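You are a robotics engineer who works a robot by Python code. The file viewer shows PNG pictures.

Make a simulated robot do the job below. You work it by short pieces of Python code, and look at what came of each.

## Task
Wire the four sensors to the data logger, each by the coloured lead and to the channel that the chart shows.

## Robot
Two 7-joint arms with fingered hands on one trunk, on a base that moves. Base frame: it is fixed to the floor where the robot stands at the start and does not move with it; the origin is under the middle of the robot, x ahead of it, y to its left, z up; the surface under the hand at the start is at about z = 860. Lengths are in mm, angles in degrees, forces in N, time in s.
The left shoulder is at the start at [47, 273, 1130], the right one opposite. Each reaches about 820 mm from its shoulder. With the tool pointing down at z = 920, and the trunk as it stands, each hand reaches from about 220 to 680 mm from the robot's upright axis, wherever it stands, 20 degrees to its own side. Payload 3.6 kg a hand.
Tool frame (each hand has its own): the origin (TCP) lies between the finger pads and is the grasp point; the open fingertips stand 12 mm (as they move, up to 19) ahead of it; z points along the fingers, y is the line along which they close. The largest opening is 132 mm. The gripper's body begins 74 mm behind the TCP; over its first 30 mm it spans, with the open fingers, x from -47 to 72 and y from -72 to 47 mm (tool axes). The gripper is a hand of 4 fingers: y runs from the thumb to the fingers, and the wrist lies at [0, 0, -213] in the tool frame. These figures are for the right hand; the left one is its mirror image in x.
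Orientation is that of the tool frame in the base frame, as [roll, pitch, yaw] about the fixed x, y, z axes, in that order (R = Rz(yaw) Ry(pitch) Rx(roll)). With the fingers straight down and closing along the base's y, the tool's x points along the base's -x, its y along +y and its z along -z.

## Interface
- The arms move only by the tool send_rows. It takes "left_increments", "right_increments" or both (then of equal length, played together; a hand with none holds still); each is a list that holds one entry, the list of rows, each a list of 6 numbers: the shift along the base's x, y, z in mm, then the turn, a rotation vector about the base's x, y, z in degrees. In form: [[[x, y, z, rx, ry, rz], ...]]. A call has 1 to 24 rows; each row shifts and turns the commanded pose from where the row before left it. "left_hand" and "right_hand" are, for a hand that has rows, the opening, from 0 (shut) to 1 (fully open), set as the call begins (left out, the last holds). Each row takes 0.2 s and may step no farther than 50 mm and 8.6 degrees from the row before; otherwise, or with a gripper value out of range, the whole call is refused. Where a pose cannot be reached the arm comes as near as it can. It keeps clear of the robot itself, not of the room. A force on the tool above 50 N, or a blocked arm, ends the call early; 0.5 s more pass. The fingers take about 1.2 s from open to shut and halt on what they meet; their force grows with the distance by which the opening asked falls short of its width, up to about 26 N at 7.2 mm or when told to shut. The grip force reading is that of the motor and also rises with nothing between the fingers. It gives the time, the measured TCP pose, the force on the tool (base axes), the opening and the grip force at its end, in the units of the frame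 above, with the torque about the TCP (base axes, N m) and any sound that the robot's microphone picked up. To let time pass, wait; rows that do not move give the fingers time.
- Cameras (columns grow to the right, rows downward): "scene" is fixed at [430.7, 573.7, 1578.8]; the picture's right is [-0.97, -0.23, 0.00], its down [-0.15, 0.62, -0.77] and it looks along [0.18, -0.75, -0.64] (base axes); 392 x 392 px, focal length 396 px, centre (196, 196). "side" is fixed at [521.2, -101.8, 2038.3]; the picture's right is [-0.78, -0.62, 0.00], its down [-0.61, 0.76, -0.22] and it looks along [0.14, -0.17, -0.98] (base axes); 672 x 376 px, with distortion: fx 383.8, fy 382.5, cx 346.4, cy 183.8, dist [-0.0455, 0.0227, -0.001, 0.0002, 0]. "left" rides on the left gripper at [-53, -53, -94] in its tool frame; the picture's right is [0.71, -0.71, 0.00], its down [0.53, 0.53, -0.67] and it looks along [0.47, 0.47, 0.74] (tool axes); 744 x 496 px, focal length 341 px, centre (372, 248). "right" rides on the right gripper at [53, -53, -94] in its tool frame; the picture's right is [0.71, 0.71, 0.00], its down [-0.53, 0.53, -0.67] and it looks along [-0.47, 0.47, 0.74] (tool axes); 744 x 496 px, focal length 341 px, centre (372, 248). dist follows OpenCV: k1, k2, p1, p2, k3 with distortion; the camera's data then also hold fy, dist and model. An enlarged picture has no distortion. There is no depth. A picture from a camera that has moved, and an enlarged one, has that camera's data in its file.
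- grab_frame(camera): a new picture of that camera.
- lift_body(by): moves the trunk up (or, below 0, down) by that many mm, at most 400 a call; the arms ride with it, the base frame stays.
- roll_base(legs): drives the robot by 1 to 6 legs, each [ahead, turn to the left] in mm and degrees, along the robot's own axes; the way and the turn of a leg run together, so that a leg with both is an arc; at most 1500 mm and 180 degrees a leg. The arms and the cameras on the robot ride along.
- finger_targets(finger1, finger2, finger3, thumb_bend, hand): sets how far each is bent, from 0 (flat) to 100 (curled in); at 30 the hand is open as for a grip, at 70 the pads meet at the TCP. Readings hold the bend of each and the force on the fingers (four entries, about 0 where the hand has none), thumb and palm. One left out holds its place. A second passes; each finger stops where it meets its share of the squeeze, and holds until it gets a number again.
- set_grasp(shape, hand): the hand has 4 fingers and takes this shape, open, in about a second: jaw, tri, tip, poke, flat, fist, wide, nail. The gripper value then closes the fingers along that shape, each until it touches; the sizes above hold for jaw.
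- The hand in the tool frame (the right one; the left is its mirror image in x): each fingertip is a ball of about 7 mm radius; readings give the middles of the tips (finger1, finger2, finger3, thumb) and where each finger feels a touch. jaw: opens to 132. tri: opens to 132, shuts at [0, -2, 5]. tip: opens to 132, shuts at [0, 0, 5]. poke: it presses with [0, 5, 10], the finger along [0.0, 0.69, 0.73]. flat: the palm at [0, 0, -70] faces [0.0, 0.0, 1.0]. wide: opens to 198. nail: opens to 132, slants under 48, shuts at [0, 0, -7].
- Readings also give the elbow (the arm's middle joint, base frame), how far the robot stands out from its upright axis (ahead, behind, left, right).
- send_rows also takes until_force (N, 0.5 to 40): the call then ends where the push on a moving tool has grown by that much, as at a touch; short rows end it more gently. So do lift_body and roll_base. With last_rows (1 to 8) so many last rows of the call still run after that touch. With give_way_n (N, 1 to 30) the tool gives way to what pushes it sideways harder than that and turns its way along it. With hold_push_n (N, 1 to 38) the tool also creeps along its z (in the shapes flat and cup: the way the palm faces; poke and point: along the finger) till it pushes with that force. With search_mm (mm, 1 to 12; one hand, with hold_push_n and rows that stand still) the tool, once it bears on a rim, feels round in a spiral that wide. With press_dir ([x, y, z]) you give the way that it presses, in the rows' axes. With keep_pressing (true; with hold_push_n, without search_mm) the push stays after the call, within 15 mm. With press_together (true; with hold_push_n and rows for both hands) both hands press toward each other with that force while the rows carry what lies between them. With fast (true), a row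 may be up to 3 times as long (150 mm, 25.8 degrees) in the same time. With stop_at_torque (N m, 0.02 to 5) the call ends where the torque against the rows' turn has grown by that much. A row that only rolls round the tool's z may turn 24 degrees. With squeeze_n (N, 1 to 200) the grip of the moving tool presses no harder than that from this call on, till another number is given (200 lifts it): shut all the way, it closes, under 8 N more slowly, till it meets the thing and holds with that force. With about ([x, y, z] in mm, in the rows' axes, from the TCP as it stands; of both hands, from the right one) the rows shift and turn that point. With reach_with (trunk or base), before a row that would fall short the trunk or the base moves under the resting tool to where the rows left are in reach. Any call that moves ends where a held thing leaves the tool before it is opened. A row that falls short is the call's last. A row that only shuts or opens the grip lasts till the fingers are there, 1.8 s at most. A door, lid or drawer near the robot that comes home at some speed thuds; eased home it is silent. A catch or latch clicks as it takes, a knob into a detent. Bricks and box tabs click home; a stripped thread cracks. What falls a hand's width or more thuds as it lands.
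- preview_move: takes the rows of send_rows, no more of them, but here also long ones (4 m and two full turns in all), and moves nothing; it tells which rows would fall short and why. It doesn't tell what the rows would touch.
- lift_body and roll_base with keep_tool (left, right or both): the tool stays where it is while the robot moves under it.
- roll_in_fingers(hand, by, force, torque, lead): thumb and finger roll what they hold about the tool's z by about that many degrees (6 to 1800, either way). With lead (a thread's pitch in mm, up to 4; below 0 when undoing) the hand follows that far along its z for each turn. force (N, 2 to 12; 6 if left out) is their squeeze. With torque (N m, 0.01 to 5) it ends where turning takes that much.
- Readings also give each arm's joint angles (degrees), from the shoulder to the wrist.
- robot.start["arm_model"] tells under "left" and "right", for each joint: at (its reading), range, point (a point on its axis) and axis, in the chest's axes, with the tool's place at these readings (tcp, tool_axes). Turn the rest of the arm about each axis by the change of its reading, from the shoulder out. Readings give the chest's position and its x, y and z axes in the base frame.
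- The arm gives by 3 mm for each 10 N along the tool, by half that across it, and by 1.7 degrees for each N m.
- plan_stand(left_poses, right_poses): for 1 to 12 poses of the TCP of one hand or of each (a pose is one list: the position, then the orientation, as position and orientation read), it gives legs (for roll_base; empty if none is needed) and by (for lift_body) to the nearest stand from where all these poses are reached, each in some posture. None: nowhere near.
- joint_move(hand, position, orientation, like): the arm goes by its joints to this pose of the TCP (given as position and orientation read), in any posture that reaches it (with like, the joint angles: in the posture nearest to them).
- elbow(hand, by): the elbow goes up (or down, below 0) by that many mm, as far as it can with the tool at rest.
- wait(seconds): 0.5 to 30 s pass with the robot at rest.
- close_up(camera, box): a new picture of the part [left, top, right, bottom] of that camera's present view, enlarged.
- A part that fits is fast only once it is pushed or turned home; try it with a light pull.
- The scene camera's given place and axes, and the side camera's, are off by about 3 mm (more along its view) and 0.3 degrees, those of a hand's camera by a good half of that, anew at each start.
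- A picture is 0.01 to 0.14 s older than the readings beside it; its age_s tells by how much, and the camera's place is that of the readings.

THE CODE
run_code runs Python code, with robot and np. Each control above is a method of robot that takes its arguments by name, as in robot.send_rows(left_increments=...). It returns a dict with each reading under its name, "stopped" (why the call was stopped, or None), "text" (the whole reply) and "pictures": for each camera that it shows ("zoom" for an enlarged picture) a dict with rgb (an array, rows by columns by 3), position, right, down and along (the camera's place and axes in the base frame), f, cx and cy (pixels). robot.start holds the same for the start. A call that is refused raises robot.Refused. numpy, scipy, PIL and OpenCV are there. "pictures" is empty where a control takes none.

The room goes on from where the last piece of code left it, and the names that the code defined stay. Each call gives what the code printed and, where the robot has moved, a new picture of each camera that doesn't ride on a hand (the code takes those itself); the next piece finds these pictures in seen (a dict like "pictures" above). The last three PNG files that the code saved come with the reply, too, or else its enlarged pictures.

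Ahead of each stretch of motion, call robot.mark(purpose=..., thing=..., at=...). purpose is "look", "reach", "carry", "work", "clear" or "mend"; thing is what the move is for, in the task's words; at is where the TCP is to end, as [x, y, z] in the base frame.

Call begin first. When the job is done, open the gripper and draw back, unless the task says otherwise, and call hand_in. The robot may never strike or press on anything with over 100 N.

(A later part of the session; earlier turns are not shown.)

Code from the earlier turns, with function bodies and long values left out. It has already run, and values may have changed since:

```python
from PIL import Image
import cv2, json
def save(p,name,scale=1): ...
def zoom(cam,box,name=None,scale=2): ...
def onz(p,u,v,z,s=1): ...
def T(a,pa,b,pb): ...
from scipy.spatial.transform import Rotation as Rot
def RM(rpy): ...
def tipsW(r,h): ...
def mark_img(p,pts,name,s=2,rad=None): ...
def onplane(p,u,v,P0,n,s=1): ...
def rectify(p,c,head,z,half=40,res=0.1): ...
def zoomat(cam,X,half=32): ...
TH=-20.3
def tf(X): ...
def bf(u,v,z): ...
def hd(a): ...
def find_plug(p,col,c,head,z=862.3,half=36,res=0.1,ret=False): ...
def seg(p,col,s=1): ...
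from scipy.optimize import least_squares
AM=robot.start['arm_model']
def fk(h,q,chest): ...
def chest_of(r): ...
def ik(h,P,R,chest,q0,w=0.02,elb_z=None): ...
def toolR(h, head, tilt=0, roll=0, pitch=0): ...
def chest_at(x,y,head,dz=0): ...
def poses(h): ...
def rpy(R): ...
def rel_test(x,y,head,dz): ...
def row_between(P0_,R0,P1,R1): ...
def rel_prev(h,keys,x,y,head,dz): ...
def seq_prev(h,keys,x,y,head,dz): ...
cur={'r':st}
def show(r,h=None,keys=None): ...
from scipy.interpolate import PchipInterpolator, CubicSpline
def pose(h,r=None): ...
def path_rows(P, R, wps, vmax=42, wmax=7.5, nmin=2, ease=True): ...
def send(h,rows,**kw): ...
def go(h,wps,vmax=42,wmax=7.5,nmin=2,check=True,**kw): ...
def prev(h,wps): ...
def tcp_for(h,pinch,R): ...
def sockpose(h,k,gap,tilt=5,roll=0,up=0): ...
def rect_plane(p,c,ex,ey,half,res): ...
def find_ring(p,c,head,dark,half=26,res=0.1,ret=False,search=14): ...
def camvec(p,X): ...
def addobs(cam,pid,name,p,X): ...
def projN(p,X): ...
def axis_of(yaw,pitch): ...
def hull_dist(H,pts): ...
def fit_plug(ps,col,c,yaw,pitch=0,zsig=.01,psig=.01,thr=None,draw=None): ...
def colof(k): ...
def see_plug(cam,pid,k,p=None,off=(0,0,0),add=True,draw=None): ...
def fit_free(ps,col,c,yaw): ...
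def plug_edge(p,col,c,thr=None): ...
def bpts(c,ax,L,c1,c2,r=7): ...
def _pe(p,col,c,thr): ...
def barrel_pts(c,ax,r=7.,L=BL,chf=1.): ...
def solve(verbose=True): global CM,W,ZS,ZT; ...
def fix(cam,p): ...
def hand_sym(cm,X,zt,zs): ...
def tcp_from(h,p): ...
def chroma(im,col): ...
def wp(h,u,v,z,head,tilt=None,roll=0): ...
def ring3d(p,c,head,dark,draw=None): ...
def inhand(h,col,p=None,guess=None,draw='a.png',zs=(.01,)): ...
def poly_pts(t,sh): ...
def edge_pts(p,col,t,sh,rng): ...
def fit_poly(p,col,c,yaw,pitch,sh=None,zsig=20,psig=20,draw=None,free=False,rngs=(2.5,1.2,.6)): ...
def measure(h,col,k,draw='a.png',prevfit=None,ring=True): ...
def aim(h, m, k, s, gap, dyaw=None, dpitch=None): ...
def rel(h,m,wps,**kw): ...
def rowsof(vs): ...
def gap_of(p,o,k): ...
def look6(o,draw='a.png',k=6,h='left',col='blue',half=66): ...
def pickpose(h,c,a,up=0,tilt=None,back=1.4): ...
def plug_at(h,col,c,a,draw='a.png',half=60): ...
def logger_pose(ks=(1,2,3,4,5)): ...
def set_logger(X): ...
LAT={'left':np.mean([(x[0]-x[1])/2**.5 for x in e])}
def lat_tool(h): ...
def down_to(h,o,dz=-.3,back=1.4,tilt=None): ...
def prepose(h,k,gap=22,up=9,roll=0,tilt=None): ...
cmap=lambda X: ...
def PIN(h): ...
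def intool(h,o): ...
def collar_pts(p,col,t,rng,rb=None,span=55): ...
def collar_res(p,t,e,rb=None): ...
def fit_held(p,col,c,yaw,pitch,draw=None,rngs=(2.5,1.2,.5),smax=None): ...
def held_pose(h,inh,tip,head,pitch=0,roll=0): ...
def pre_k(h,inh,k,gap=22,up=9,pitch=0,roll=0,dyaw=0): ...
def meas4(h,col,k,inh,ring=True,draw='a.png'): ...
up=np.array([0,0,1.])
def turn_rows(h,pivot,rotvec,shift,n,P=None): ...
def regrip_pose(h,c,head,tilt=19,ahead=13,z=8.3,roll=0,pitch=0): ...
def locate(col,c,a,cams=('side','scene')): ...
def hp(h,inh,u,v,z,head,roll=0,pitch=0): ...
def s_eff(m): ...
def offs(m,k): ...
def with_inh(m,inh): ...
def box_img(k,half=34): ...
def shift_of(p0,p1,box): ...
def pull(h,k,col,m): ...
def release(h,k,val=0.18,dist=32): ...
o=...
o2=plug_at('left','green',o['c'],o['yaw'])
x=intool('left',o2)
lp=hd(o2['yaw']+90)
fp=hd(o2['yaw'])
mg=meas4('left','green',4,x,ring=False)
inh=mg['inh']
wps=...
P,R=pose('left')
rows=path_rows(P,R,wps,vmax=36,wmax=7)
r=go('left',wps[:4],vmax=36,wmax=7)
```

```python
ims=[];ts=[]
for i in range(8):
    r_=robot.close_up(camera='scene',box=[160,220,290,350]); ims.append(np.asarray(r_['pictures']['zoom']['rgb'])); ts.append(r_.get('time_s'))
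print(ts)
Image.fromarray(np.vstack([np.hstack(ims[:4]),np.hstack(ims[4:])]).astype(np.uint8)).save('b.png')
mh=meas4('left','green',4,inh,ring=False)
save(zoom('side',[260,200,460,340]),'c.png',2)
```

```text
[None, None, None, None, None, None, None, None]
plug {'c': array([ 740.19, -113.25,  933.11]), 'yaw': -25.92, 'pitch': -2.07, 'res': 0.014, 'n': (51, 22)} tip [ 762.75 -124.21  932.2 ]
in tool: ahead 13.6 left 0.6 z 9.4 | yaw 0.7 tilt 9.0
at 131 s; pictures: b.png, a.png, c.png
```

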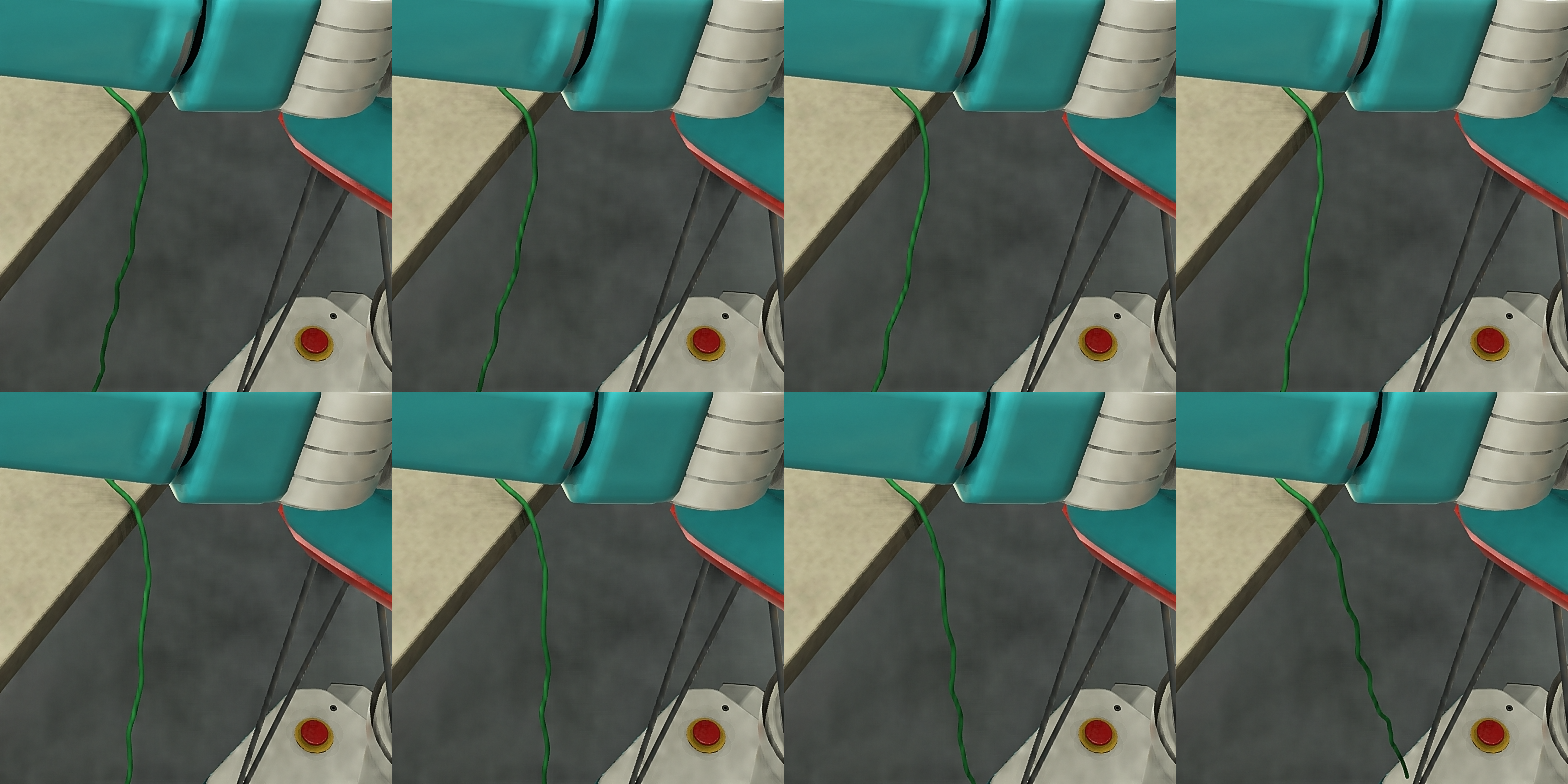

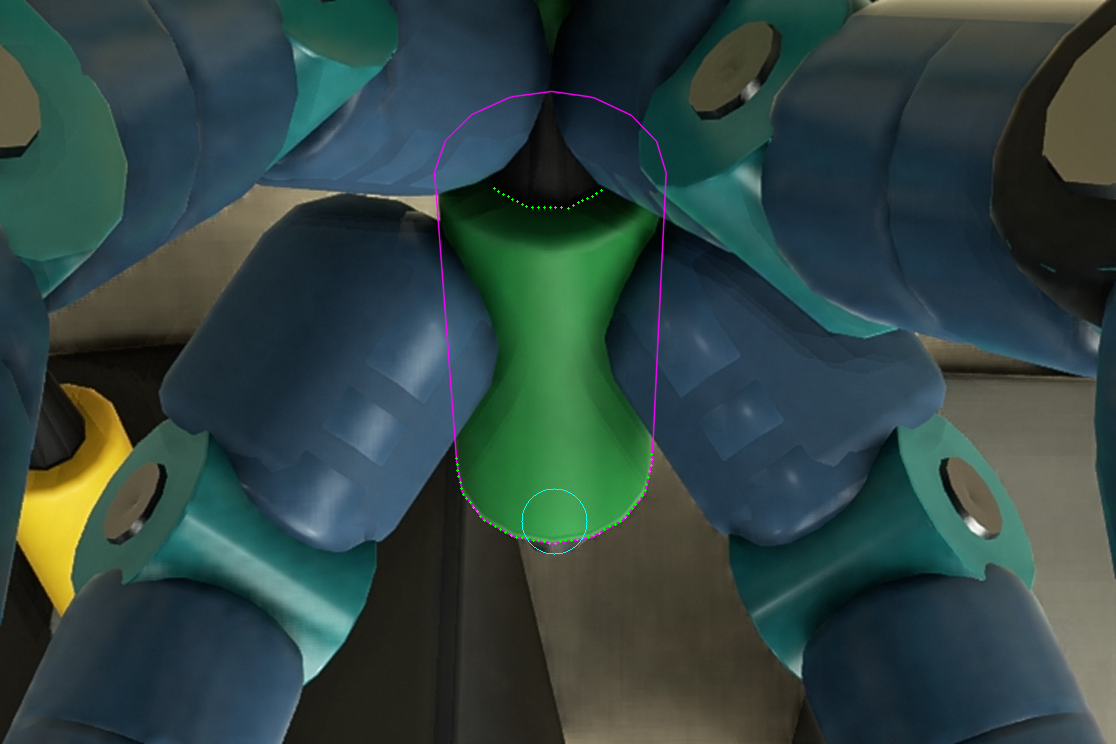

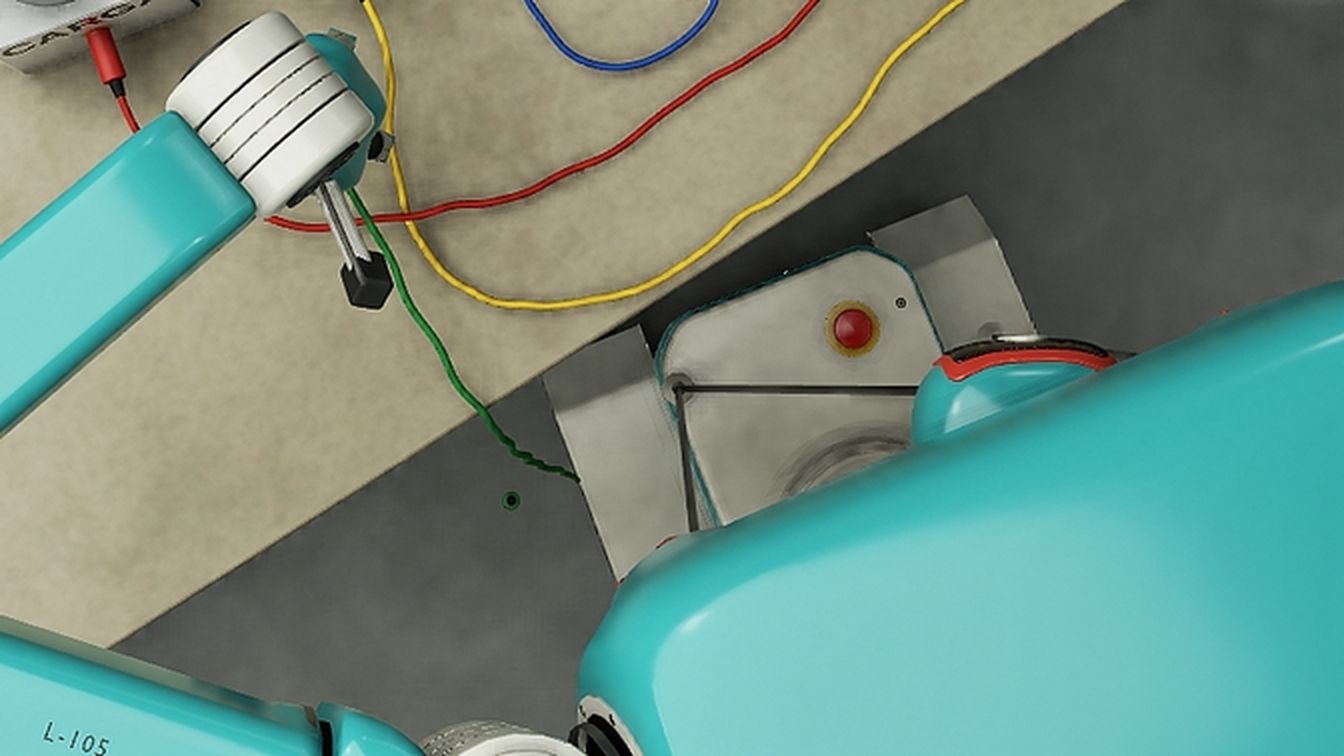

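```python
inh=mh['inh']
def liftw(hd1=20,ztop=1660,u=780,v=380,pit=80):
    return [hp('left',inh,768,190,1000,0,pitch=12),hp('left',inh,u,v-70,1260,hd1*.6,pitch=pit*.55),hp('left',inh,u,v-10,1500,hd1,pitch=pit*.9),hp('left',inh,u,v,ztop,hd1,pitch=pit)]
P,R=pose('left'); ch=chest_of(cur['r']); q=cur['r']['left_joint angles']
print(np.array(AM['left']['range']).T)
for hd1 in (0,20,40):
    wps=liftw(hd1); rows=path_rows(P,R,wps,vmax=36,wmax=7)
    print(hd1,len(rows),robot.preview_move(left_increments=[rows])['text'][:260])
    qq=q
    for w in wps:
        qq,e=ik('left',w[0],w[1],ch,qq); print('   ',np.round(qq),round(e,1),tf(w[0]).round())
```

```text
[[ -66.  -23. -147.    2. -164. -115. -172.]
 [ 170.  147.  147.  144.  164.  115.  172.]]
0 21 left hand would fall short: row 10, 11, 12, 13, 14, 15, 16, 17, 18, 19, 20 (row 10: joint 7 at its end (1 is at the shoulder); short by 21.0 mm and 2.0 degrees; another posture of the arm reaches the last pose; with reach_with the robot looks for a place from 
    [  98.   87.  -80.  135.  -92.   79. -146.] 0.0 [727. 190. 999.]
    [ 124.  112.  -76.  127.  -91.   83. -172.] 3.9 [ 746.  310. 1237.]
    [ 170.  104. -109.  108. -112.   75. -172.] 38.4 [ 761.  370. 1464.]
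    [ 170.   89. -107.   84. -117.   64. -172.] 63.2 [ 766.  380. 1622.]
20 21 left hand would fall short: row 17, 18, 19, 20, 21 (row 17: joint 1, 7 at its end (1 is at the shoulder); short by 38.0 mm and 2.0 degrees; another posture of the arm reaches the last pose; with reach_with the robot looks for a place from which the rows are in
    [  98.   87.  -80.  135.  -92.   79. -146.] 0.0 [727. 190. 999.]
    [ 116.  105.  -66.  128.  -96.   94. -158.] 0.0 [ 747.  303. 1237.]
    [ 170.   95. -111.  104. -115.   88. -172.] 1.6 [ 762.  363. 1464.]
    [ 170.   79. -111.   77. -122.   76. -172.] 37.5 [ 767.  375. 1622.]
40 21 left hand would fall short: row 19, 20, 21 (row 19: joint 1, 7 at its end (1 is at the shoulder); short by 8.0 mm and 0.0 degrees; another posture of the arm reaches the last pose; with reach_with the robot looks for a place from which the rows are in reach)
l
    [  98.   87.  -80.  135.  -92.   79. -146.] 0.0 [727. 190. 999.]
    [ 119.   96.  -69.  126. -100.  106. -145.] 0.0 [ 749.  296. 1237.]
    [ 138.   84.  -76.   99. -134.  112. -168.] 0.0 [ 766.  357. 1464.]
    [ 170.   66. -120.   66. -123.   85. -172.] 15.9 [ 770.  371. 1622.]
at 135 s; pictures: scene, side
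```

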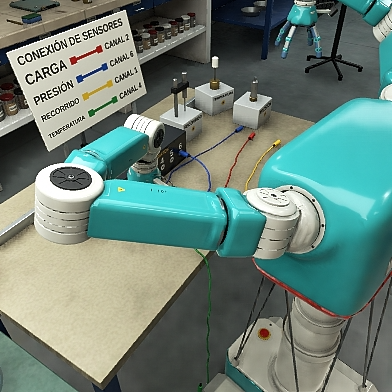

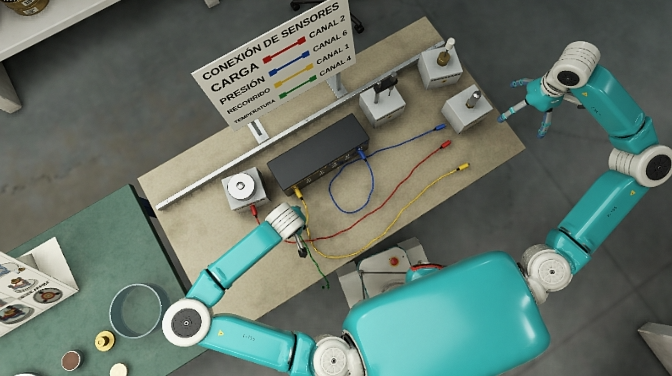

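```python
def comfy(h,P,chest,q0,wF=1.0,wq=.25,elev=60):
    lo,hi=np.array(AM[h]['range']).T; q0=np.array(q0,float); Ft=np.array([1 if h=='left' else -1,1,0])/2**.5
    def f_(q):
        p,r,pts=fk(h,q,chest); F=r@Ft; e=np.degrees(np.arcsin(F[2]))
        marg=np.maximum(0,25-(q-lo))+np.maximum(0,25-(hi-q))
        return np.array([*(p-P)*2,max(0,elev-e)*wF,*((q-q0)*wq),*(marg*1.5)])
    s=least_squares(f_,np.clip(q0,lo+1,hi-1),bounds=(lo,hi)); p,r,pts=fk(h,s.x,chest); F=r@Ft
    return s.x,p,r,(round(np.degrees(np.arctan2(F[1],F[0]))-TH),round(np.degrees(np.arcsin(F[2])))),(round(np.degrees(np.arctan2(r[1,2],r[0,2]))-TH),round(np.degrees(np.arcsin(r[2,2])))),tf(pts[3]).round()
for tgt in [(760,360,1640),(700,330,1640),(640,-120,1660)]:
  for wF in (0,.4,1.5):
    o_=comfy('left',bf(*tgt),ch,q,wF); print(tgt,wF,o_[0].round(),'F',o_[3],'z',o_[4],'elbow',o_[5],'err',np.linalg.norm(o_[1]-bf(*tgt)).round(1))
```

```text
(760, 360, 1640) 0 [ 130.   93.  -55.   80. -109.   51. -147.] F (96, 32) z (-10, 23) elbow [ 488.  469. 1288.] err 0.2
(760, 360, 1640) 0.4 [ 135.   92.  -61.   86. -126.   56. -148.] F (118, 43) z (2, 25) elbow [ 488.  464. 1295.] err 0.3
(760, 360, 1640) 1.5 [ 146.   88.  -76.   87. -139.   68. -152.] F (141, 53) z (17, 23) elbow [ 485.  445. 1322.] err 0.7
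(700, 330, 1640) 0 [ 133.   96.  -51.   89. -106.   56. -147.] F (95, 36) z (-14, 24) elbow [ 472.  478. 1283.] err 0.2
(700, 330, 1640) 0.4 [ 136.   95.  -55.   94. -120.   60. -148.] F (113, 43) z (-5, 26) elbow [ 473.  475. 1289.] err 0.2
(700, 330, 1640) 1.5 [ 146.   90.  -67.   96. -134.   74. -153.] F (137, 52) z (11, 24) elbow [ 475.  455. 1316.] err 0.8
(640, -120, 1660) 0 [ 142.   49.  -58.   74. -106.   39. -147.] F (63, 57) z (-59, 19) elbow [ 549.  261. 1388.] err 0.4
(640, -120, 1660) 0.4 [ 143.   49.  -59.   75. -108.   39. -147.] F (68, 58) z (-58, 20) elbow [ 547.  261. 1390.] err 0.4
(640, -120, 1660) 1.5 [ 144.   49.  -60.   75. -110.   40. -147.] F (72, 60) z (-57, 20) elbow [ 544.  260. 1392.] err 0.4
at 135 s; pictures: none, as the robot has not moved
```

```python
qT=comfy('left',bf(760,360,1640),ch,q,.4)[0]; q=np.array(q)
P,R=pose('left'); print(tf(P)); p0,r0,_=fk('left',q,ch); print(p0-P)
Ft=np.array([1,1,0])/2**.5
des=PchipInterpolator([0,.15,.45,.75,1],[tf(P),[738,185,1030],[758,280,1260],[762,340,1480],[760,360,1628]])
wps=[]
for s in(.15,.3,.45,.6,.75,.9,1):
    p,r_,pts=fk('left',q+(qT-q)*s,ch); F=r_@Ft; wps.append((bf(*des(s)),r_))
    print(s,tf(p).round(),des(s).round(),'F',round(np.degrees(np.arctan2(F[1],F[0]))-TH),round(np.degrees(np.arcsin(F[2]))),'z',round(np.degrees(np.arctan2(r_[1,2],r_[0,2]))-TH),round(np.degrees(np.arcsin(r_[2,2]))))
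rows=path_rows(P,R,wps,vmax=36,wmax=7.2); print(len(rows),robot.preview_move(left_increments=[rows])['text'][:400])
```

```text
[717.79 153.03 940.1 ]
[-1.17 -1.45  1.45]
0.15 [ 794.  143. 1023.] [ 738.  185. 1030.] F 0 24 z -14 -66
0.3 [ 851.  147. 1127.] [ 751.  233. 1142.] F 9 39 z -14 -48
0.45 [ 881.  166. 1245.] [ 758.  280. 1260.] F 24 53 z -13 -31
0.6 [ 883.  200. 1367.] [ 761.  315. 1374.] F 51 61 z -10 -15
0.75 [ 857.  249. 1483.] [ 762.  340. 1480.] F 85 60 z -7 1
0.9 [ 805.  311. 1584.] [ 761.  355. 1573.] F 108 51 z -2 16
1 [ 760.  360. 1640.] [ 760.  360. 1628.] F 118 43 z 2 25
21 every row is in reach
left fingertips at the last pose, as now bent (base frame): [[840.0, 63.0, 1629.0], [836.0, 74.0, 1643.0], [847.0, 86.0, 1630.0], [846.0, 72.0, 1621.0]]
at 139 s; pictures: scene, side
```

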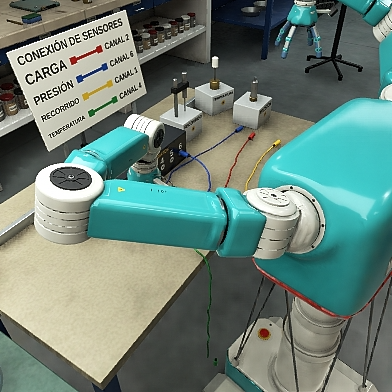

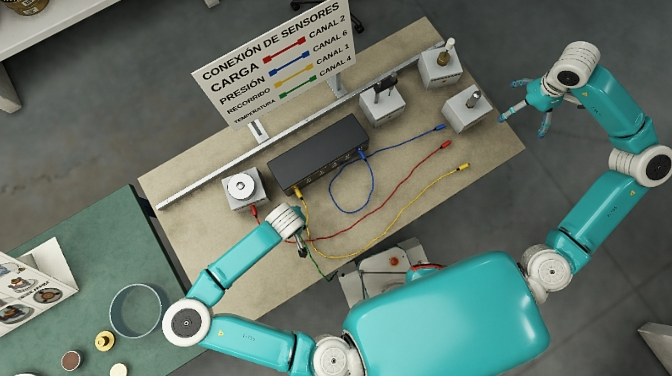

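```python
robot.mark(purpose='mend',thing='green lead that slid over the table edge',at=[float(x) for x in wps[-1][0]])
r=go('left',wps[:5],vmax=34,wmax=7); show(r,'left',['position','contact_force','finger forces','joint angles'])
save(zoom('scene',[40,150,280,390]),'b.png',2)
save(robot.grab_frame(camera='left')['pictures']['left'],'c.png',1.2)
```

```text
t 143.5 stopped None
  > left_touch: [[-7.1, -2.0, 6.0], [2.4, 11.0, 8.7], [12.6, 2.6, 8.7], [-2.3, -6.4, 7.3]]
  > left joints allow a turn about the tool's z of: [10.0, -330.0]
   position [834.7, 55.2, 1480.0]
   contact_force [0.3, -0.5, 0.0]
   finger forces [9.0, 11.8, 11.3, 0.0, 9.5, 0.0]
   joint angles [117.5, 106.8, -52.0, 103.8, -101.0, 64.6, -160.5]
at 144 s; pictures: scene, side, b.png, c.png
```

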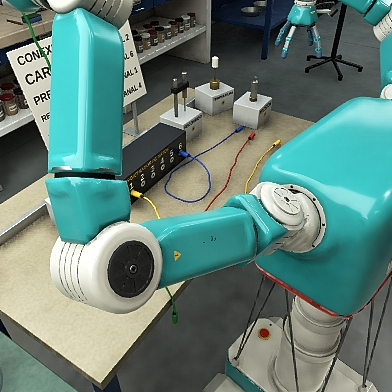

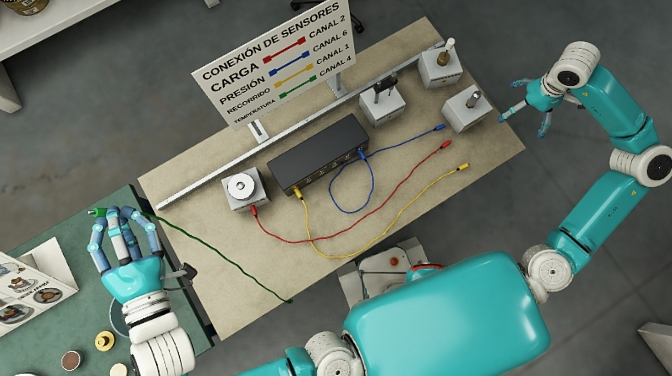

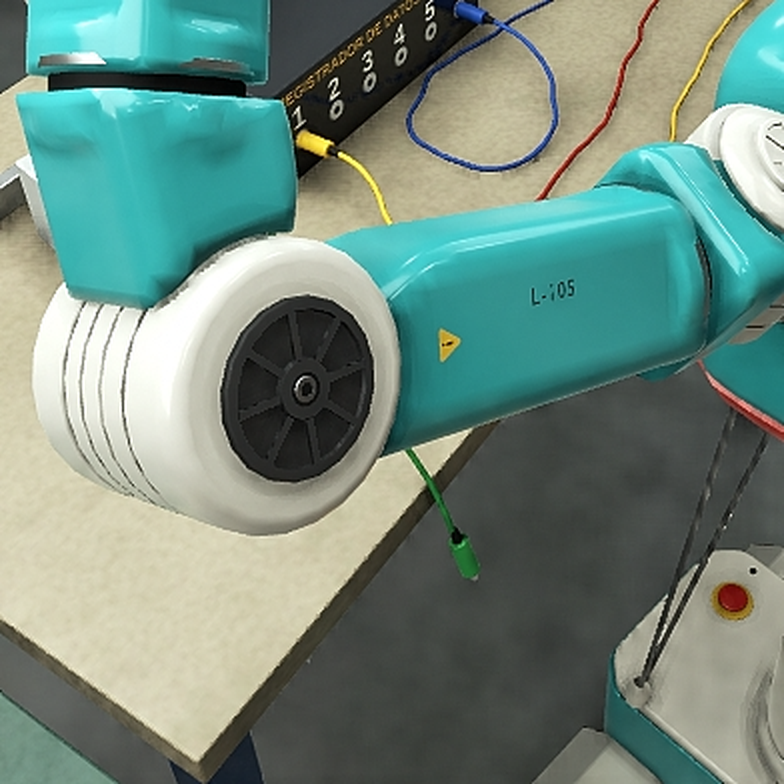

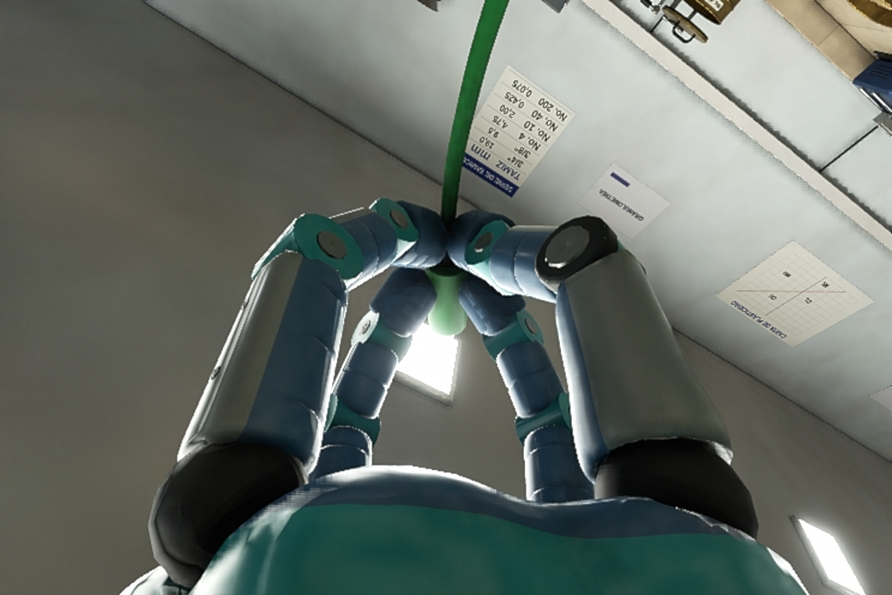

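```python
r=go('left',wps[5:],vmax=18,wmax=5); show(r,'left',['position','contact_force','finger forces','joint angles'])
save(zoom('scene',[0,150,240,390]),'b.png',2)
save(zoom('side',[160,190,400,350]),'c.png',2)
```

```text
t 149.3 stopped None
  > left_touch: [[-6.6, -1.4, 6.6], [3.2, 11.8, 7.5], [12.0, 3.1, 8.4], [-1.6, -5.9, 6.8]]
  > left joints allow a turn about the tool's z of: [30.0, -360.0]
   position [838.8, 72.7, 1627.9]
   contact_force [-0.3, -0.5, 0.0]
   finger forces [8.9, 11.9, 11.3, 0.0, 9.6, 0.0]
   joint angles [126.3, 92.7, -51.8, 88.8, -128.7, 57.9, -147.2]
at 150 s; pictures: scene, side, b.png, c.png
```

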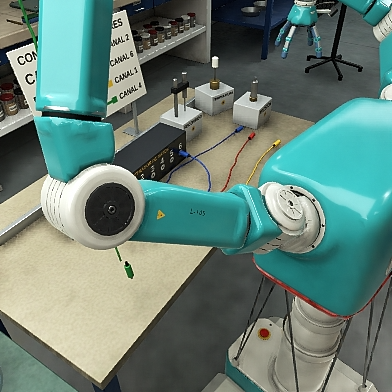

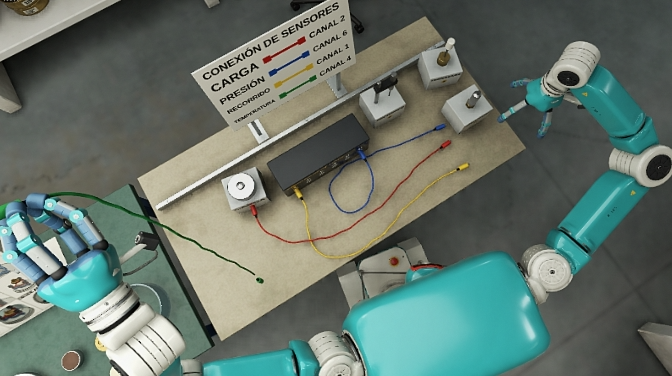

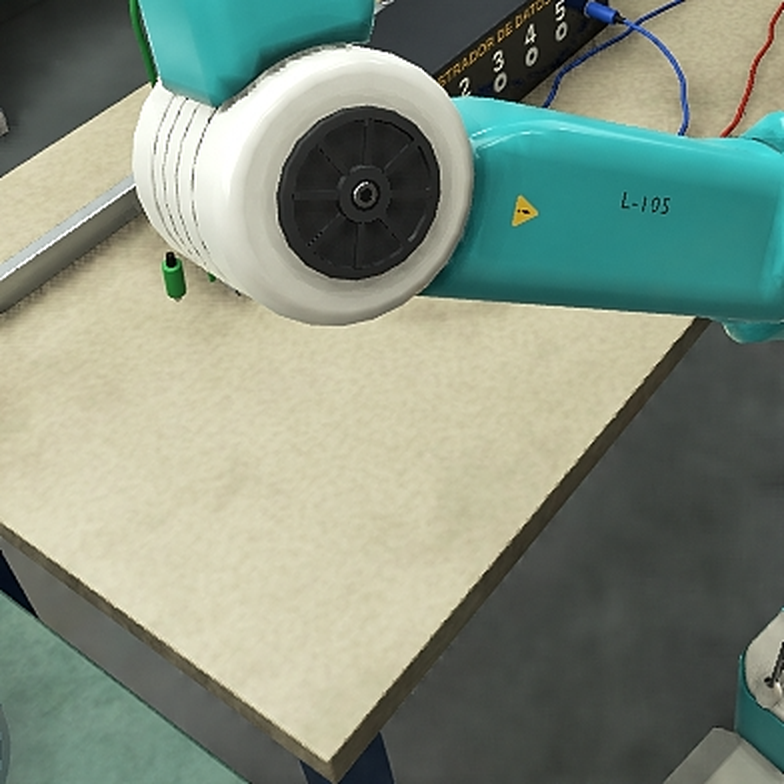

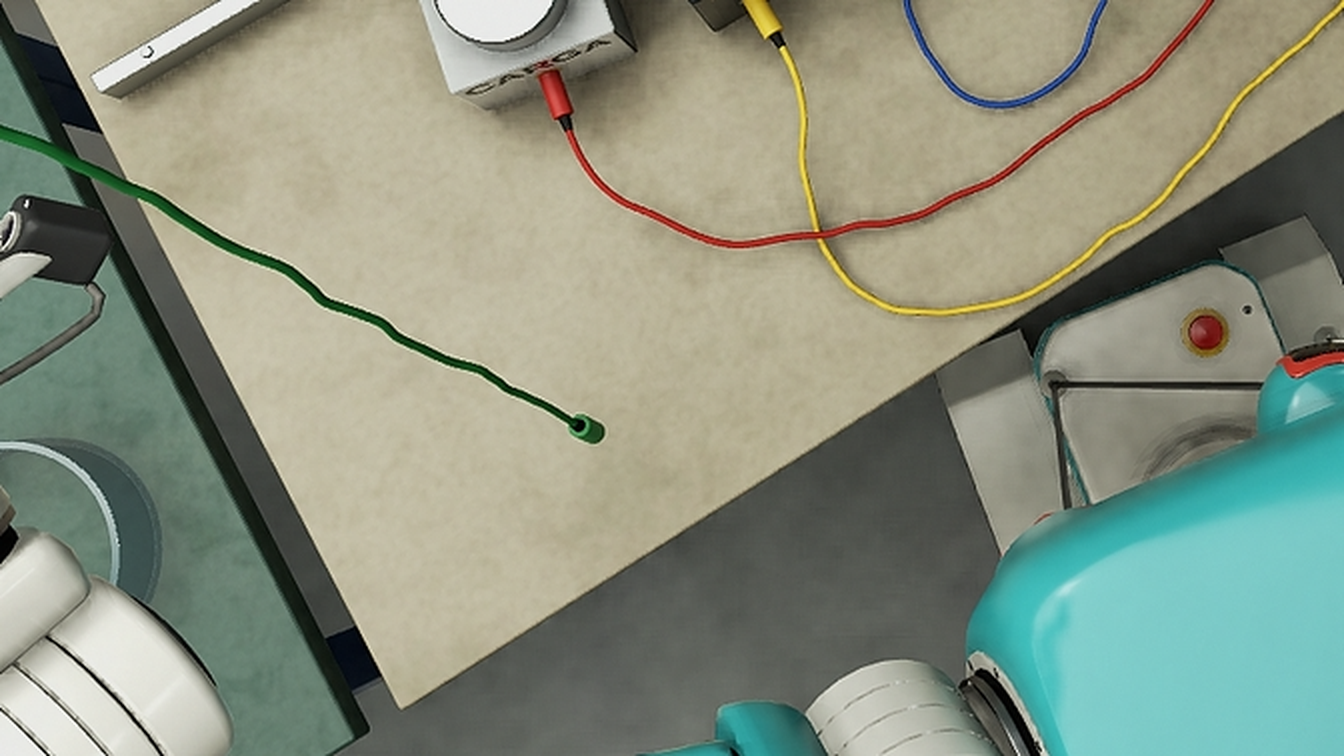

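```python
r=send('left',rowsof([-up*d for d in(8,12,12,12,12,10,8,6,4)])); show(r,'left',['position','contact_force','finger forces'])
import time; time.sleep(1.0)
save(zoom('scene',[0,150,240,390]),'b.png',2)
save(zoom('side',[130,170,370,330]),'c.png',2)
```

```text
t 156.1 stopped None
  > left_touch: [[-6.5, -2.1, 6.6], [3.3, 11.4, 7.9], [11.5, 3.2, 8.6], [-2.2, -5.8, 7.6]]
  > left joints allow a turn about the tool's z of: [40.0, -300.0]
   position [837.8, 73.4, 1543.4]
   contact_force [0.0, 0.2, -0.1]
   finger forces [9.0, 12.1, 11.8, 0.1, 9.6, 0.1]
at 157 s; pictures: scene, side, b.png, c.png
```

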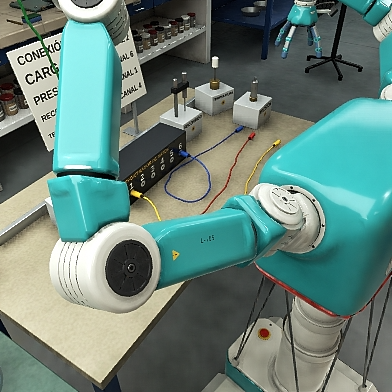

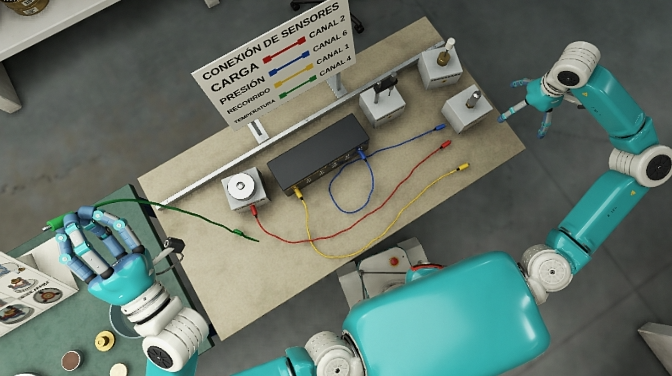

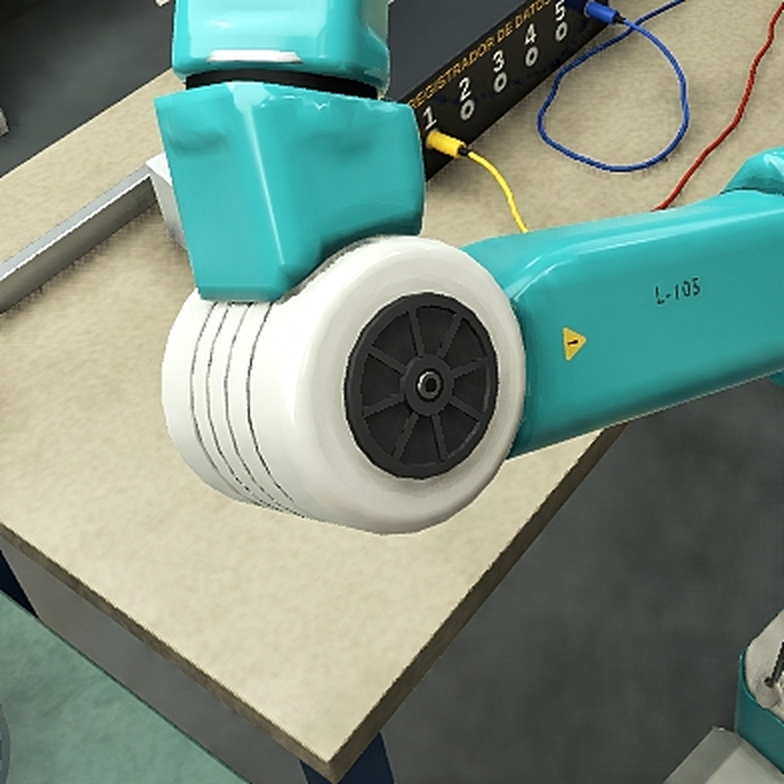

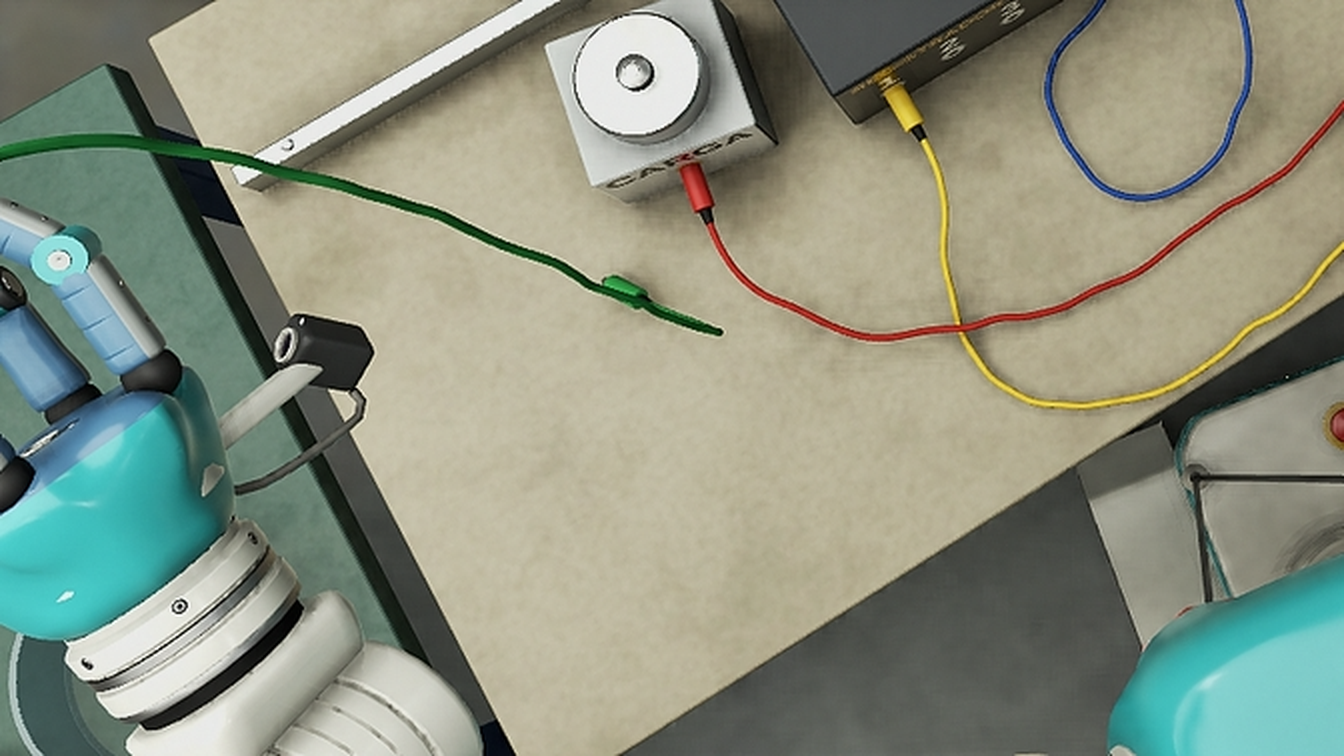

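```python
LAT['right']=0.
mh=meas4('left','green',4,inh,ring=False)
AZ={}
ps=fix('side',robot.grab_frame(camera='side')['pictures']['side'])
for n,col,px,a in(('yellowR','yellow',(463,167),-118),('redR','red',(446,145),-106),('blueR','blue',(440,128),-117)):
    c0=onz(ps,px[0],px[1],866.7); lo=locate(col,c0,a); W[n]=np.mean([x[0] for x in lo],0); AZ[n]=float(np.mean([x[1] for x in lo])); print(n,W[n],tf(W[n]),AZ[n])
inR=(np.array([-1,1,0])/2**.5*14+np.array([0,0,9.4]),np.array([-.7,.7,.14]))
def pl(poses): 
    r_=robot.plan_stand(right_poses=[[*map(float,p),*map(float,rpy(R))] for p,R in poses]); return r_.get('legs'),r_.get('by')
for roll in(0,-10,-20,-30):
    print(roll,pl([pre_k('right',inR,2,22,9,roll=roll),pre_k('right',inR,2,-14,0,pitch=5,roll=roll)]))
save(zoom('side',[330,20,530,220]),'c.png',2)
```

```text
plug {'c': array([ 855.16,   90.17, 1574.16]), 'yaw': 102.26, 'pitch': 41.91, 'res': 0.046, 'n': (50, 7)} tip [ 851.19  108.43 1590.92]
in tool: ahead 30.9 left 0.8 z 27.1 | yaw -1.6 tilt -3.0
side [ 433.53 -580.9   866.7 ] -114.6 len 31.3
scene [ 432.07 -583.58  866.7 ] -103.9 len 36.7
yellowR [ 432.8  -582.24  866.7 ] [ 607.92 -395.93  866.7 ] -109.25545200498775
side [ 520.58 -607.64  866.7 ] -106.2 len 30.9
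scene [ 519.44 -611.15  866.7 ] -98.9 len 35.3
redR [ 520.01 -609.39  866.7 ] [ 699.13 -391.13  866.7 ] -102.58085270804696
side [ 569.17 -642.87  866.7 ] -117.4 len 31.0
scene [ 567.98 -645.34  866.7 ] -105.2 len 35.6
blueR [ 568.58 -644.1   866.7 ] [ 756.72 -406.84  866.7 ] -111.29104839404715
0 ([[0.0, 45.0], [106.1, 0.0], [0.0, -45.0]], 0.0)
-10 ([[0.0, 45.0], [106.1, 0.0], [0.0, -45.0]], 0.0)
-20 ([[0.0, 15.0]], 0.0)
-30 ([[75.0, 0.0]], 0.0)
at 157 s; pictures: scene, side, a.png, b.png, c.png
```

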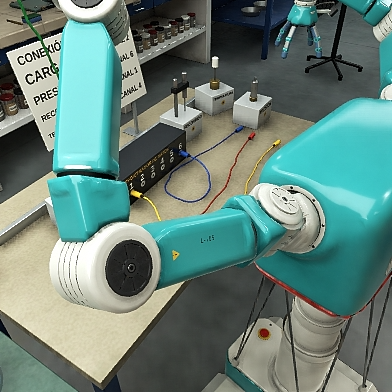

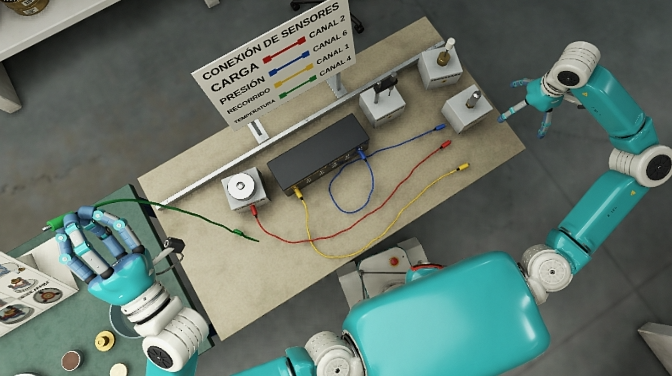

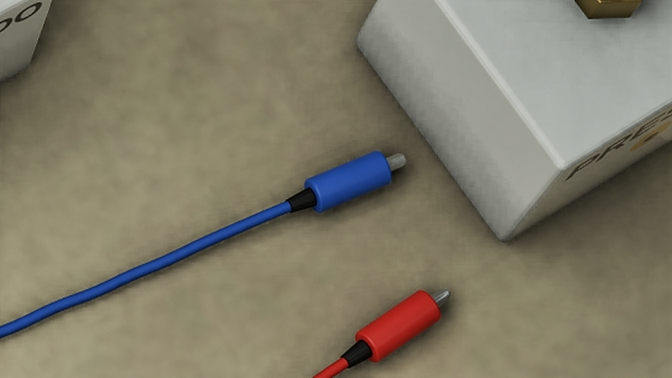

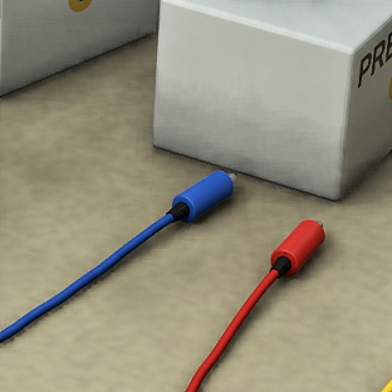

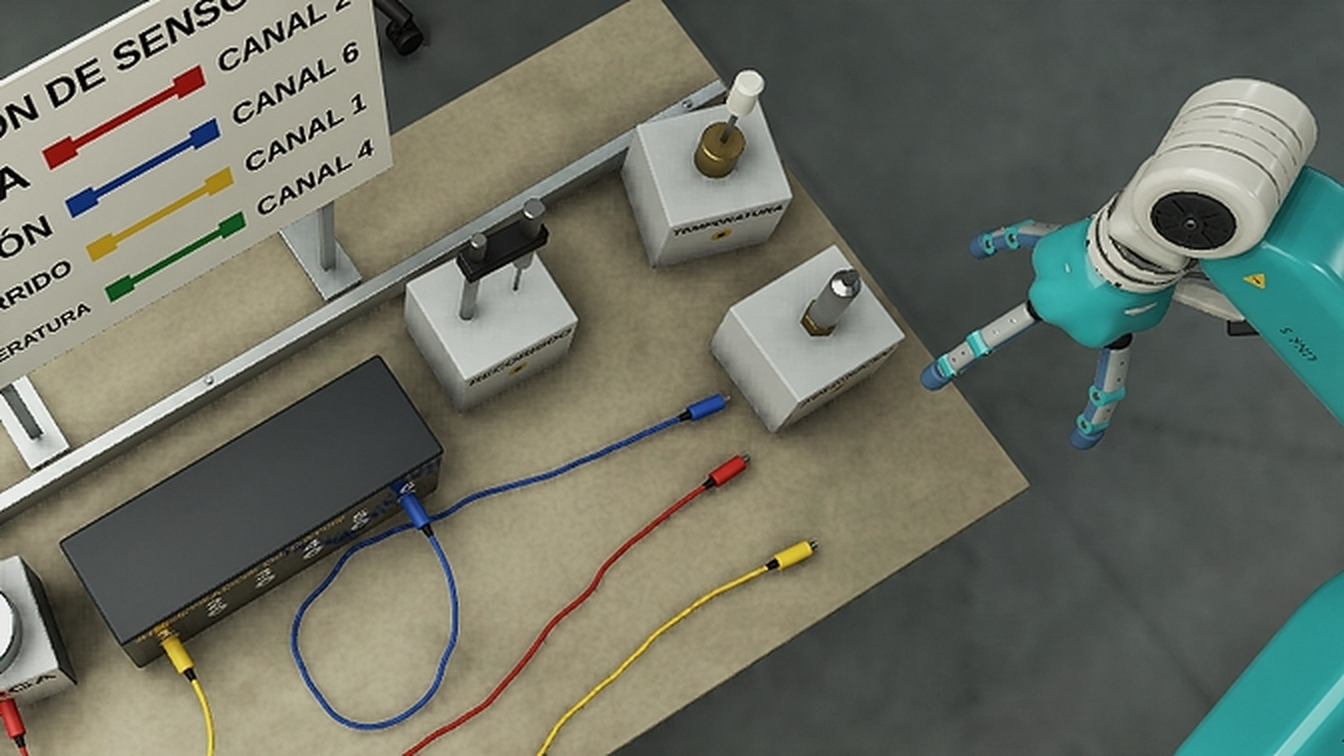

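```python
W['yellowR']=np.array([433.5,-580.9,866.7]); W['redR']=np.array([520.6,-607.6,866.7]); W['blueR']=np.array([569.2,-642.9,866.7]); AZ.update(yellowR=-114.6,redR=-106.2,blueR=-117.4)
P,R=pose('left'); gp0=zoomat('left',P+R@(inh[0]+inh[1]*4),62); save(gp0,'a.png')
def chest_turn(ch,deg,dz=0):
    D=Rot.from_rotvec([0,0,np.radians(deg)]).as_matrix(); b=np.array([249.1,-135,0]); return b+D@(ch[0]-b)+[0,0,dz],D@ch[1]
ch=chest_of(cur['r']); print(ch)
like=[70,60,-65,95,83,-85,100]
for deg in(0,20,25):
    c2=chest_turn(ch,deg); print('turn',deg)
    for n,w,j7 in[('yR',pickpose('right',W['yellowR'],AZ['yellowR']),100),('rec',pre_k('right',inR,'rec',-10,0,pitch=4),0),('rR',pickpose('right',W['redR'],AZ['redR']),100),('ch2',pre_k('right',inR,2,-14,0,pitch=4),40),('bR',pickpose('right',W['blueR'],AZ['blueR']),100),('pre',pre_k('right',inR,'pre',22,9),0),('pre',pre_k('right',inR,'pre',-10,0,pitch=4),0),('tem',pre_k('right',inR,'tem',-10,0,roll=42),0),('tem',pre_k('right',inR,'tem',-10,0,roll=0),0)]:
        qq,e=ik('right',w[0],w[1],c2,like[:6]+[j7]); print('  ',n,qq.round(),round(e,1),tf(fk('right',qq,c2)[2][3]).round())
print(np.array(AM['right']['range']).T)
```

```text
(array([ 260.7, -137.9, 1098.7]), array([[ 0.86,  0.5 ,  0.04],
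       [-0.5 ,  0.87, -0.02],
       [-0.05, -0.  ,  1.  ]]))
turn 0
   yR [ 69.  70. -66. 125.  85. -91. 109.] 0.0 [ 440. -591. 1108.]
   rec [ 83.  38. -67.  77.  77. -84.   2.] 0.0 [ 565. -457. 1100.]
   rR [ 74.  59. -68. 104.  83. -92.  91.] 0.0 [ 490. -555. 1100.]
   ch2 [101. -11. -70.  39.  78. -83.  14.] 0.1 [ 568. -183. 1115.]
   bR [ 77.  52. -68.  85.  83. -93.  91.] 0.0 [ 519. -526. 1097.]
   pre [ 64.  88. -60. 114.  92. -78. -14.] 0.0 [ 354. -623. 1148.]
   pre [ 63.  84. -60. 110.  87. -75. -14.] 0.0 [ 370. -620. 1135.]
   tem [ 88.  30. -86.  44.  62. -99. -10.] 0.0 [ 584. -410. 1107.]
   tem [ 80.  49. -65.  57.  83. -85. -15.] 0.0 [ 531. -512. 1108.]
turn 20
   yR [ 53. 105. -62. 144.  87. -76. 115.] 0.1 [ 472. -592. 1184.]
   rec [ 69.  71. -61. 106.  80. -84.  16.] 0.0 [ 617. -506. 1114.]
   rR [ 61.  93. -66. 126.  88. -81. 100.] 0.0 [ 525. -576. 1155.]
   ch2 [ 90.  21. -71.  78.  76. -90.  39.] 0.0 [ 686. -234. 1109.]
   bR [ 63.  87. -65. 111.  89. -84. 101.] 0.0 [ 552. -562. 1138.]
   pre [ 69. 127. -84. 130.  99. -60. -18.] 0.0 [ 362. -590. 1234.]
   pre [ 66. 123. -83. 127.  95. -54. -15.] 0.0 [ 384. -593. 1229.]
   tem [  75.   69.  -79.   84.   64. -108.    7.] 0.0 [ 626. -494. 1122.]
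   tem [ 62.  89. -62.  88.  92. -78.  -3.] 0.0 [ 545. -566. 1144.]
turn 25
   yR [-15. 147. -14. 144. 103. -32. 108.] 1.6 [ 512. -453. 1341.]
   rec [ 66.  80. -61. 111.  82. -81.  19.] 0.0 [ 625. -511. 1127.]
   rR [ 60. 103. -70. 131.  89. -75. 101.] 0.0 [ 530. -570. 1181.]
   ch2 [ 88.  28. -71.  86.  76. -91.  44.] 0.0 [ 711. -238. 1107.]
   bR [ 60.  96. -67. 116.  92. -79. 102.] 0.0 [ 557. -560. 1162.]
   pre [ 71. 136. -90. 132.  99. -58. -21.] 0.0 [ 360. -575. 1241.]
   pre [ 68. 132. -90. 130.  96. -52. -18.] 0.0 [ 384. -578. 1239.]
   tem [  70.   78.  -76.   91.   66. -108.   10.] 0.0 [ 634. -502. 1129.]
   tem [ 60.  99. -66.  93.  97. -72.  -3.] 0.0 [ 548. -564. 1169.]
[[ -66.  -23. -147.    2. -164. -115. -172.]
 [ 170.  147.  147.  144.  164.  115.  172.]]
at 157 s; pictures: a.png
```

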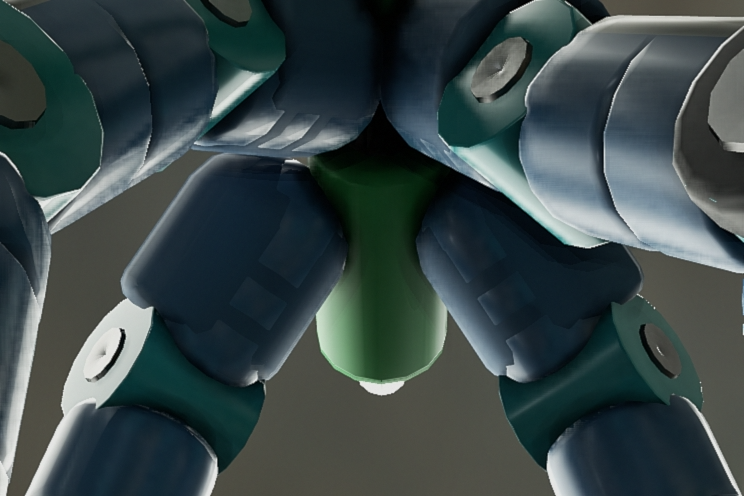

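```python
GB=[279,186,465,310]
gref=zoom('left',GB); 
def creep(savef=None):
    p=zoom('left',GB); a=np.asarray(gref['rgb']).astype(np.float32); b=np.asarray(p['rgb']).astype(np.float32)
    ys,xs=np.nonzero((a.min(2)>225)[250:,300:450]); y,x=int(ys.mean())+250,int(xs.mean())+300
    T=a[y-50:y+22,x-50:x+50]; s=cv2.matchTemplate(b,T,cv2.TM_CCOEFF_NORMED); iy,ix=np.unravel_index(s.argmax(),s.shape)
    print('green creep px (9 px/mm)',ix-(x-50),iy-(y-50),round(float(s.max()),2),'forces',cur['r']['left_finger forces'],cur['r'].get('left_touch'))
    if savef: save(p,savef)
save(gref,'a.png'); creep()
hvY=pickpose('right',W['yellowR'],AZ['yellowR'],up=19,back=2.2)
top=(hvY[0]+np.array([0,0,220.]),hvY[1]); qf,e=ik('right',top[0],top[1],ch,like); print(qf.round(),e,top[0],rpy(top[1]))
q0=np.array(cur['r']['right_joint angles'])
for s in np.linspace(0,1,9):
    p,r_,pts=fk('right',q0+(qf-q0)*s,ch); print(s,tf(p).round(),r_[:,2].round(2),tf(pts[3]).round())
print(cur['r']['text'][-900:])
```

```text
green creep px (9 px/mm) 0 0 1.0 forces [9.0, 12.1, 11.8, 0.1, 9.6, 0.1] [[-6.5, -2.1, 6.6], [3.3, 11.4, 7.9], [11.5, 3.2, 8.6], [-2.2, -5.8, 7.6]]
[  96.   72.  -54.  111.  113. -115.  106.] 0.005059070435481015 [ 439.81 -567.13 1113.89] [175.7495965314293, 4.238756092964976, 20.24263322121898]
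0.0 [ 628. -507. 1146.] [-0. -0. -1.] [ 384. -594. 1231.]
0.125 [ 673. -371. 1181.] [ 0.37  0.44 -0.82] [ 392. -591. 1229.]
0.25 [ 693. -276. 1278.] [ 0.58  0.74 -0.34] [ 400. -588. 1228.]
0.375 [ 723. -257. 1381.] [0.72 0.68 0.16] [ 408. -585. 1227.]
0.5 [ 777. -296. 1422.] [0.87 0.34 0.37] [ 415. -582. 1225.]
0.625 [ 826. -342. 1373.] [ 0.99 -0.03  0.16] [ 423. -579. 1223.]
0.75 [ 820. -362. 1262.] [ 0.92 -0.2  -0.34] [ 431. -576. 1221.]
0.875 [ 737. -363. 1155.] [ 0.55 -0.15 -0.82] [ 438. -572. 1219.]
1.0 [ 609. -379. 1114.] [-0.04 -0.1  -0.99] [ 446. -568. 1217.]
9, -52.9, 108.0, -133.3, 52.0, -129.8]
left_elbow: [594.3, 319.3, 1241.1]
right_position: [414.2, -692.6, 1144.8]
right_orientation: [180.0, 0.0, 149.9]
right_contact_force: [0.1, -0.5, 0.7]
right_torque: [0.0, 0.03, -0.02]
right_opening: 131.8
right_grasp_force: 0.1
right_shape: jaw
right_bend: [30.0, 30.0, 30.0, 30.0]
right_finger forces: [0.0, 0.0, 0.0, 0.0, 0.0, 0.0]
right_fingertips: [[72.3, 0.3, 5.5], [0.1, 71.5, 4.8], [-71.7, -0.6, 4.7], [-0.5, -72.9, 5.7]]
right_joint angles: [99.2, 84.8, -62.6, 92.1, -68.9, 114.3, 125.4]
right_elbow: [151.3, -691.1, 1229.2]
left joints allow a turn about the tool's z of: [40.0, -300.0]
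trunk travel left (down, up): [-377.0, 299.0]
robot x, y, heading: [249.1, -135.0, -30.1]
stands out: [502.0, 259.0, 634.0, 598.0]
chest position: [260.7, -137.9, 1098.7]
chest axes: [[0.8644, -0.5004, -0.0492], [0.501, 0.8655, -0.0001], [0.0426, -0.0246, 0.9988]]
at 157 s; pictures: a.png
```

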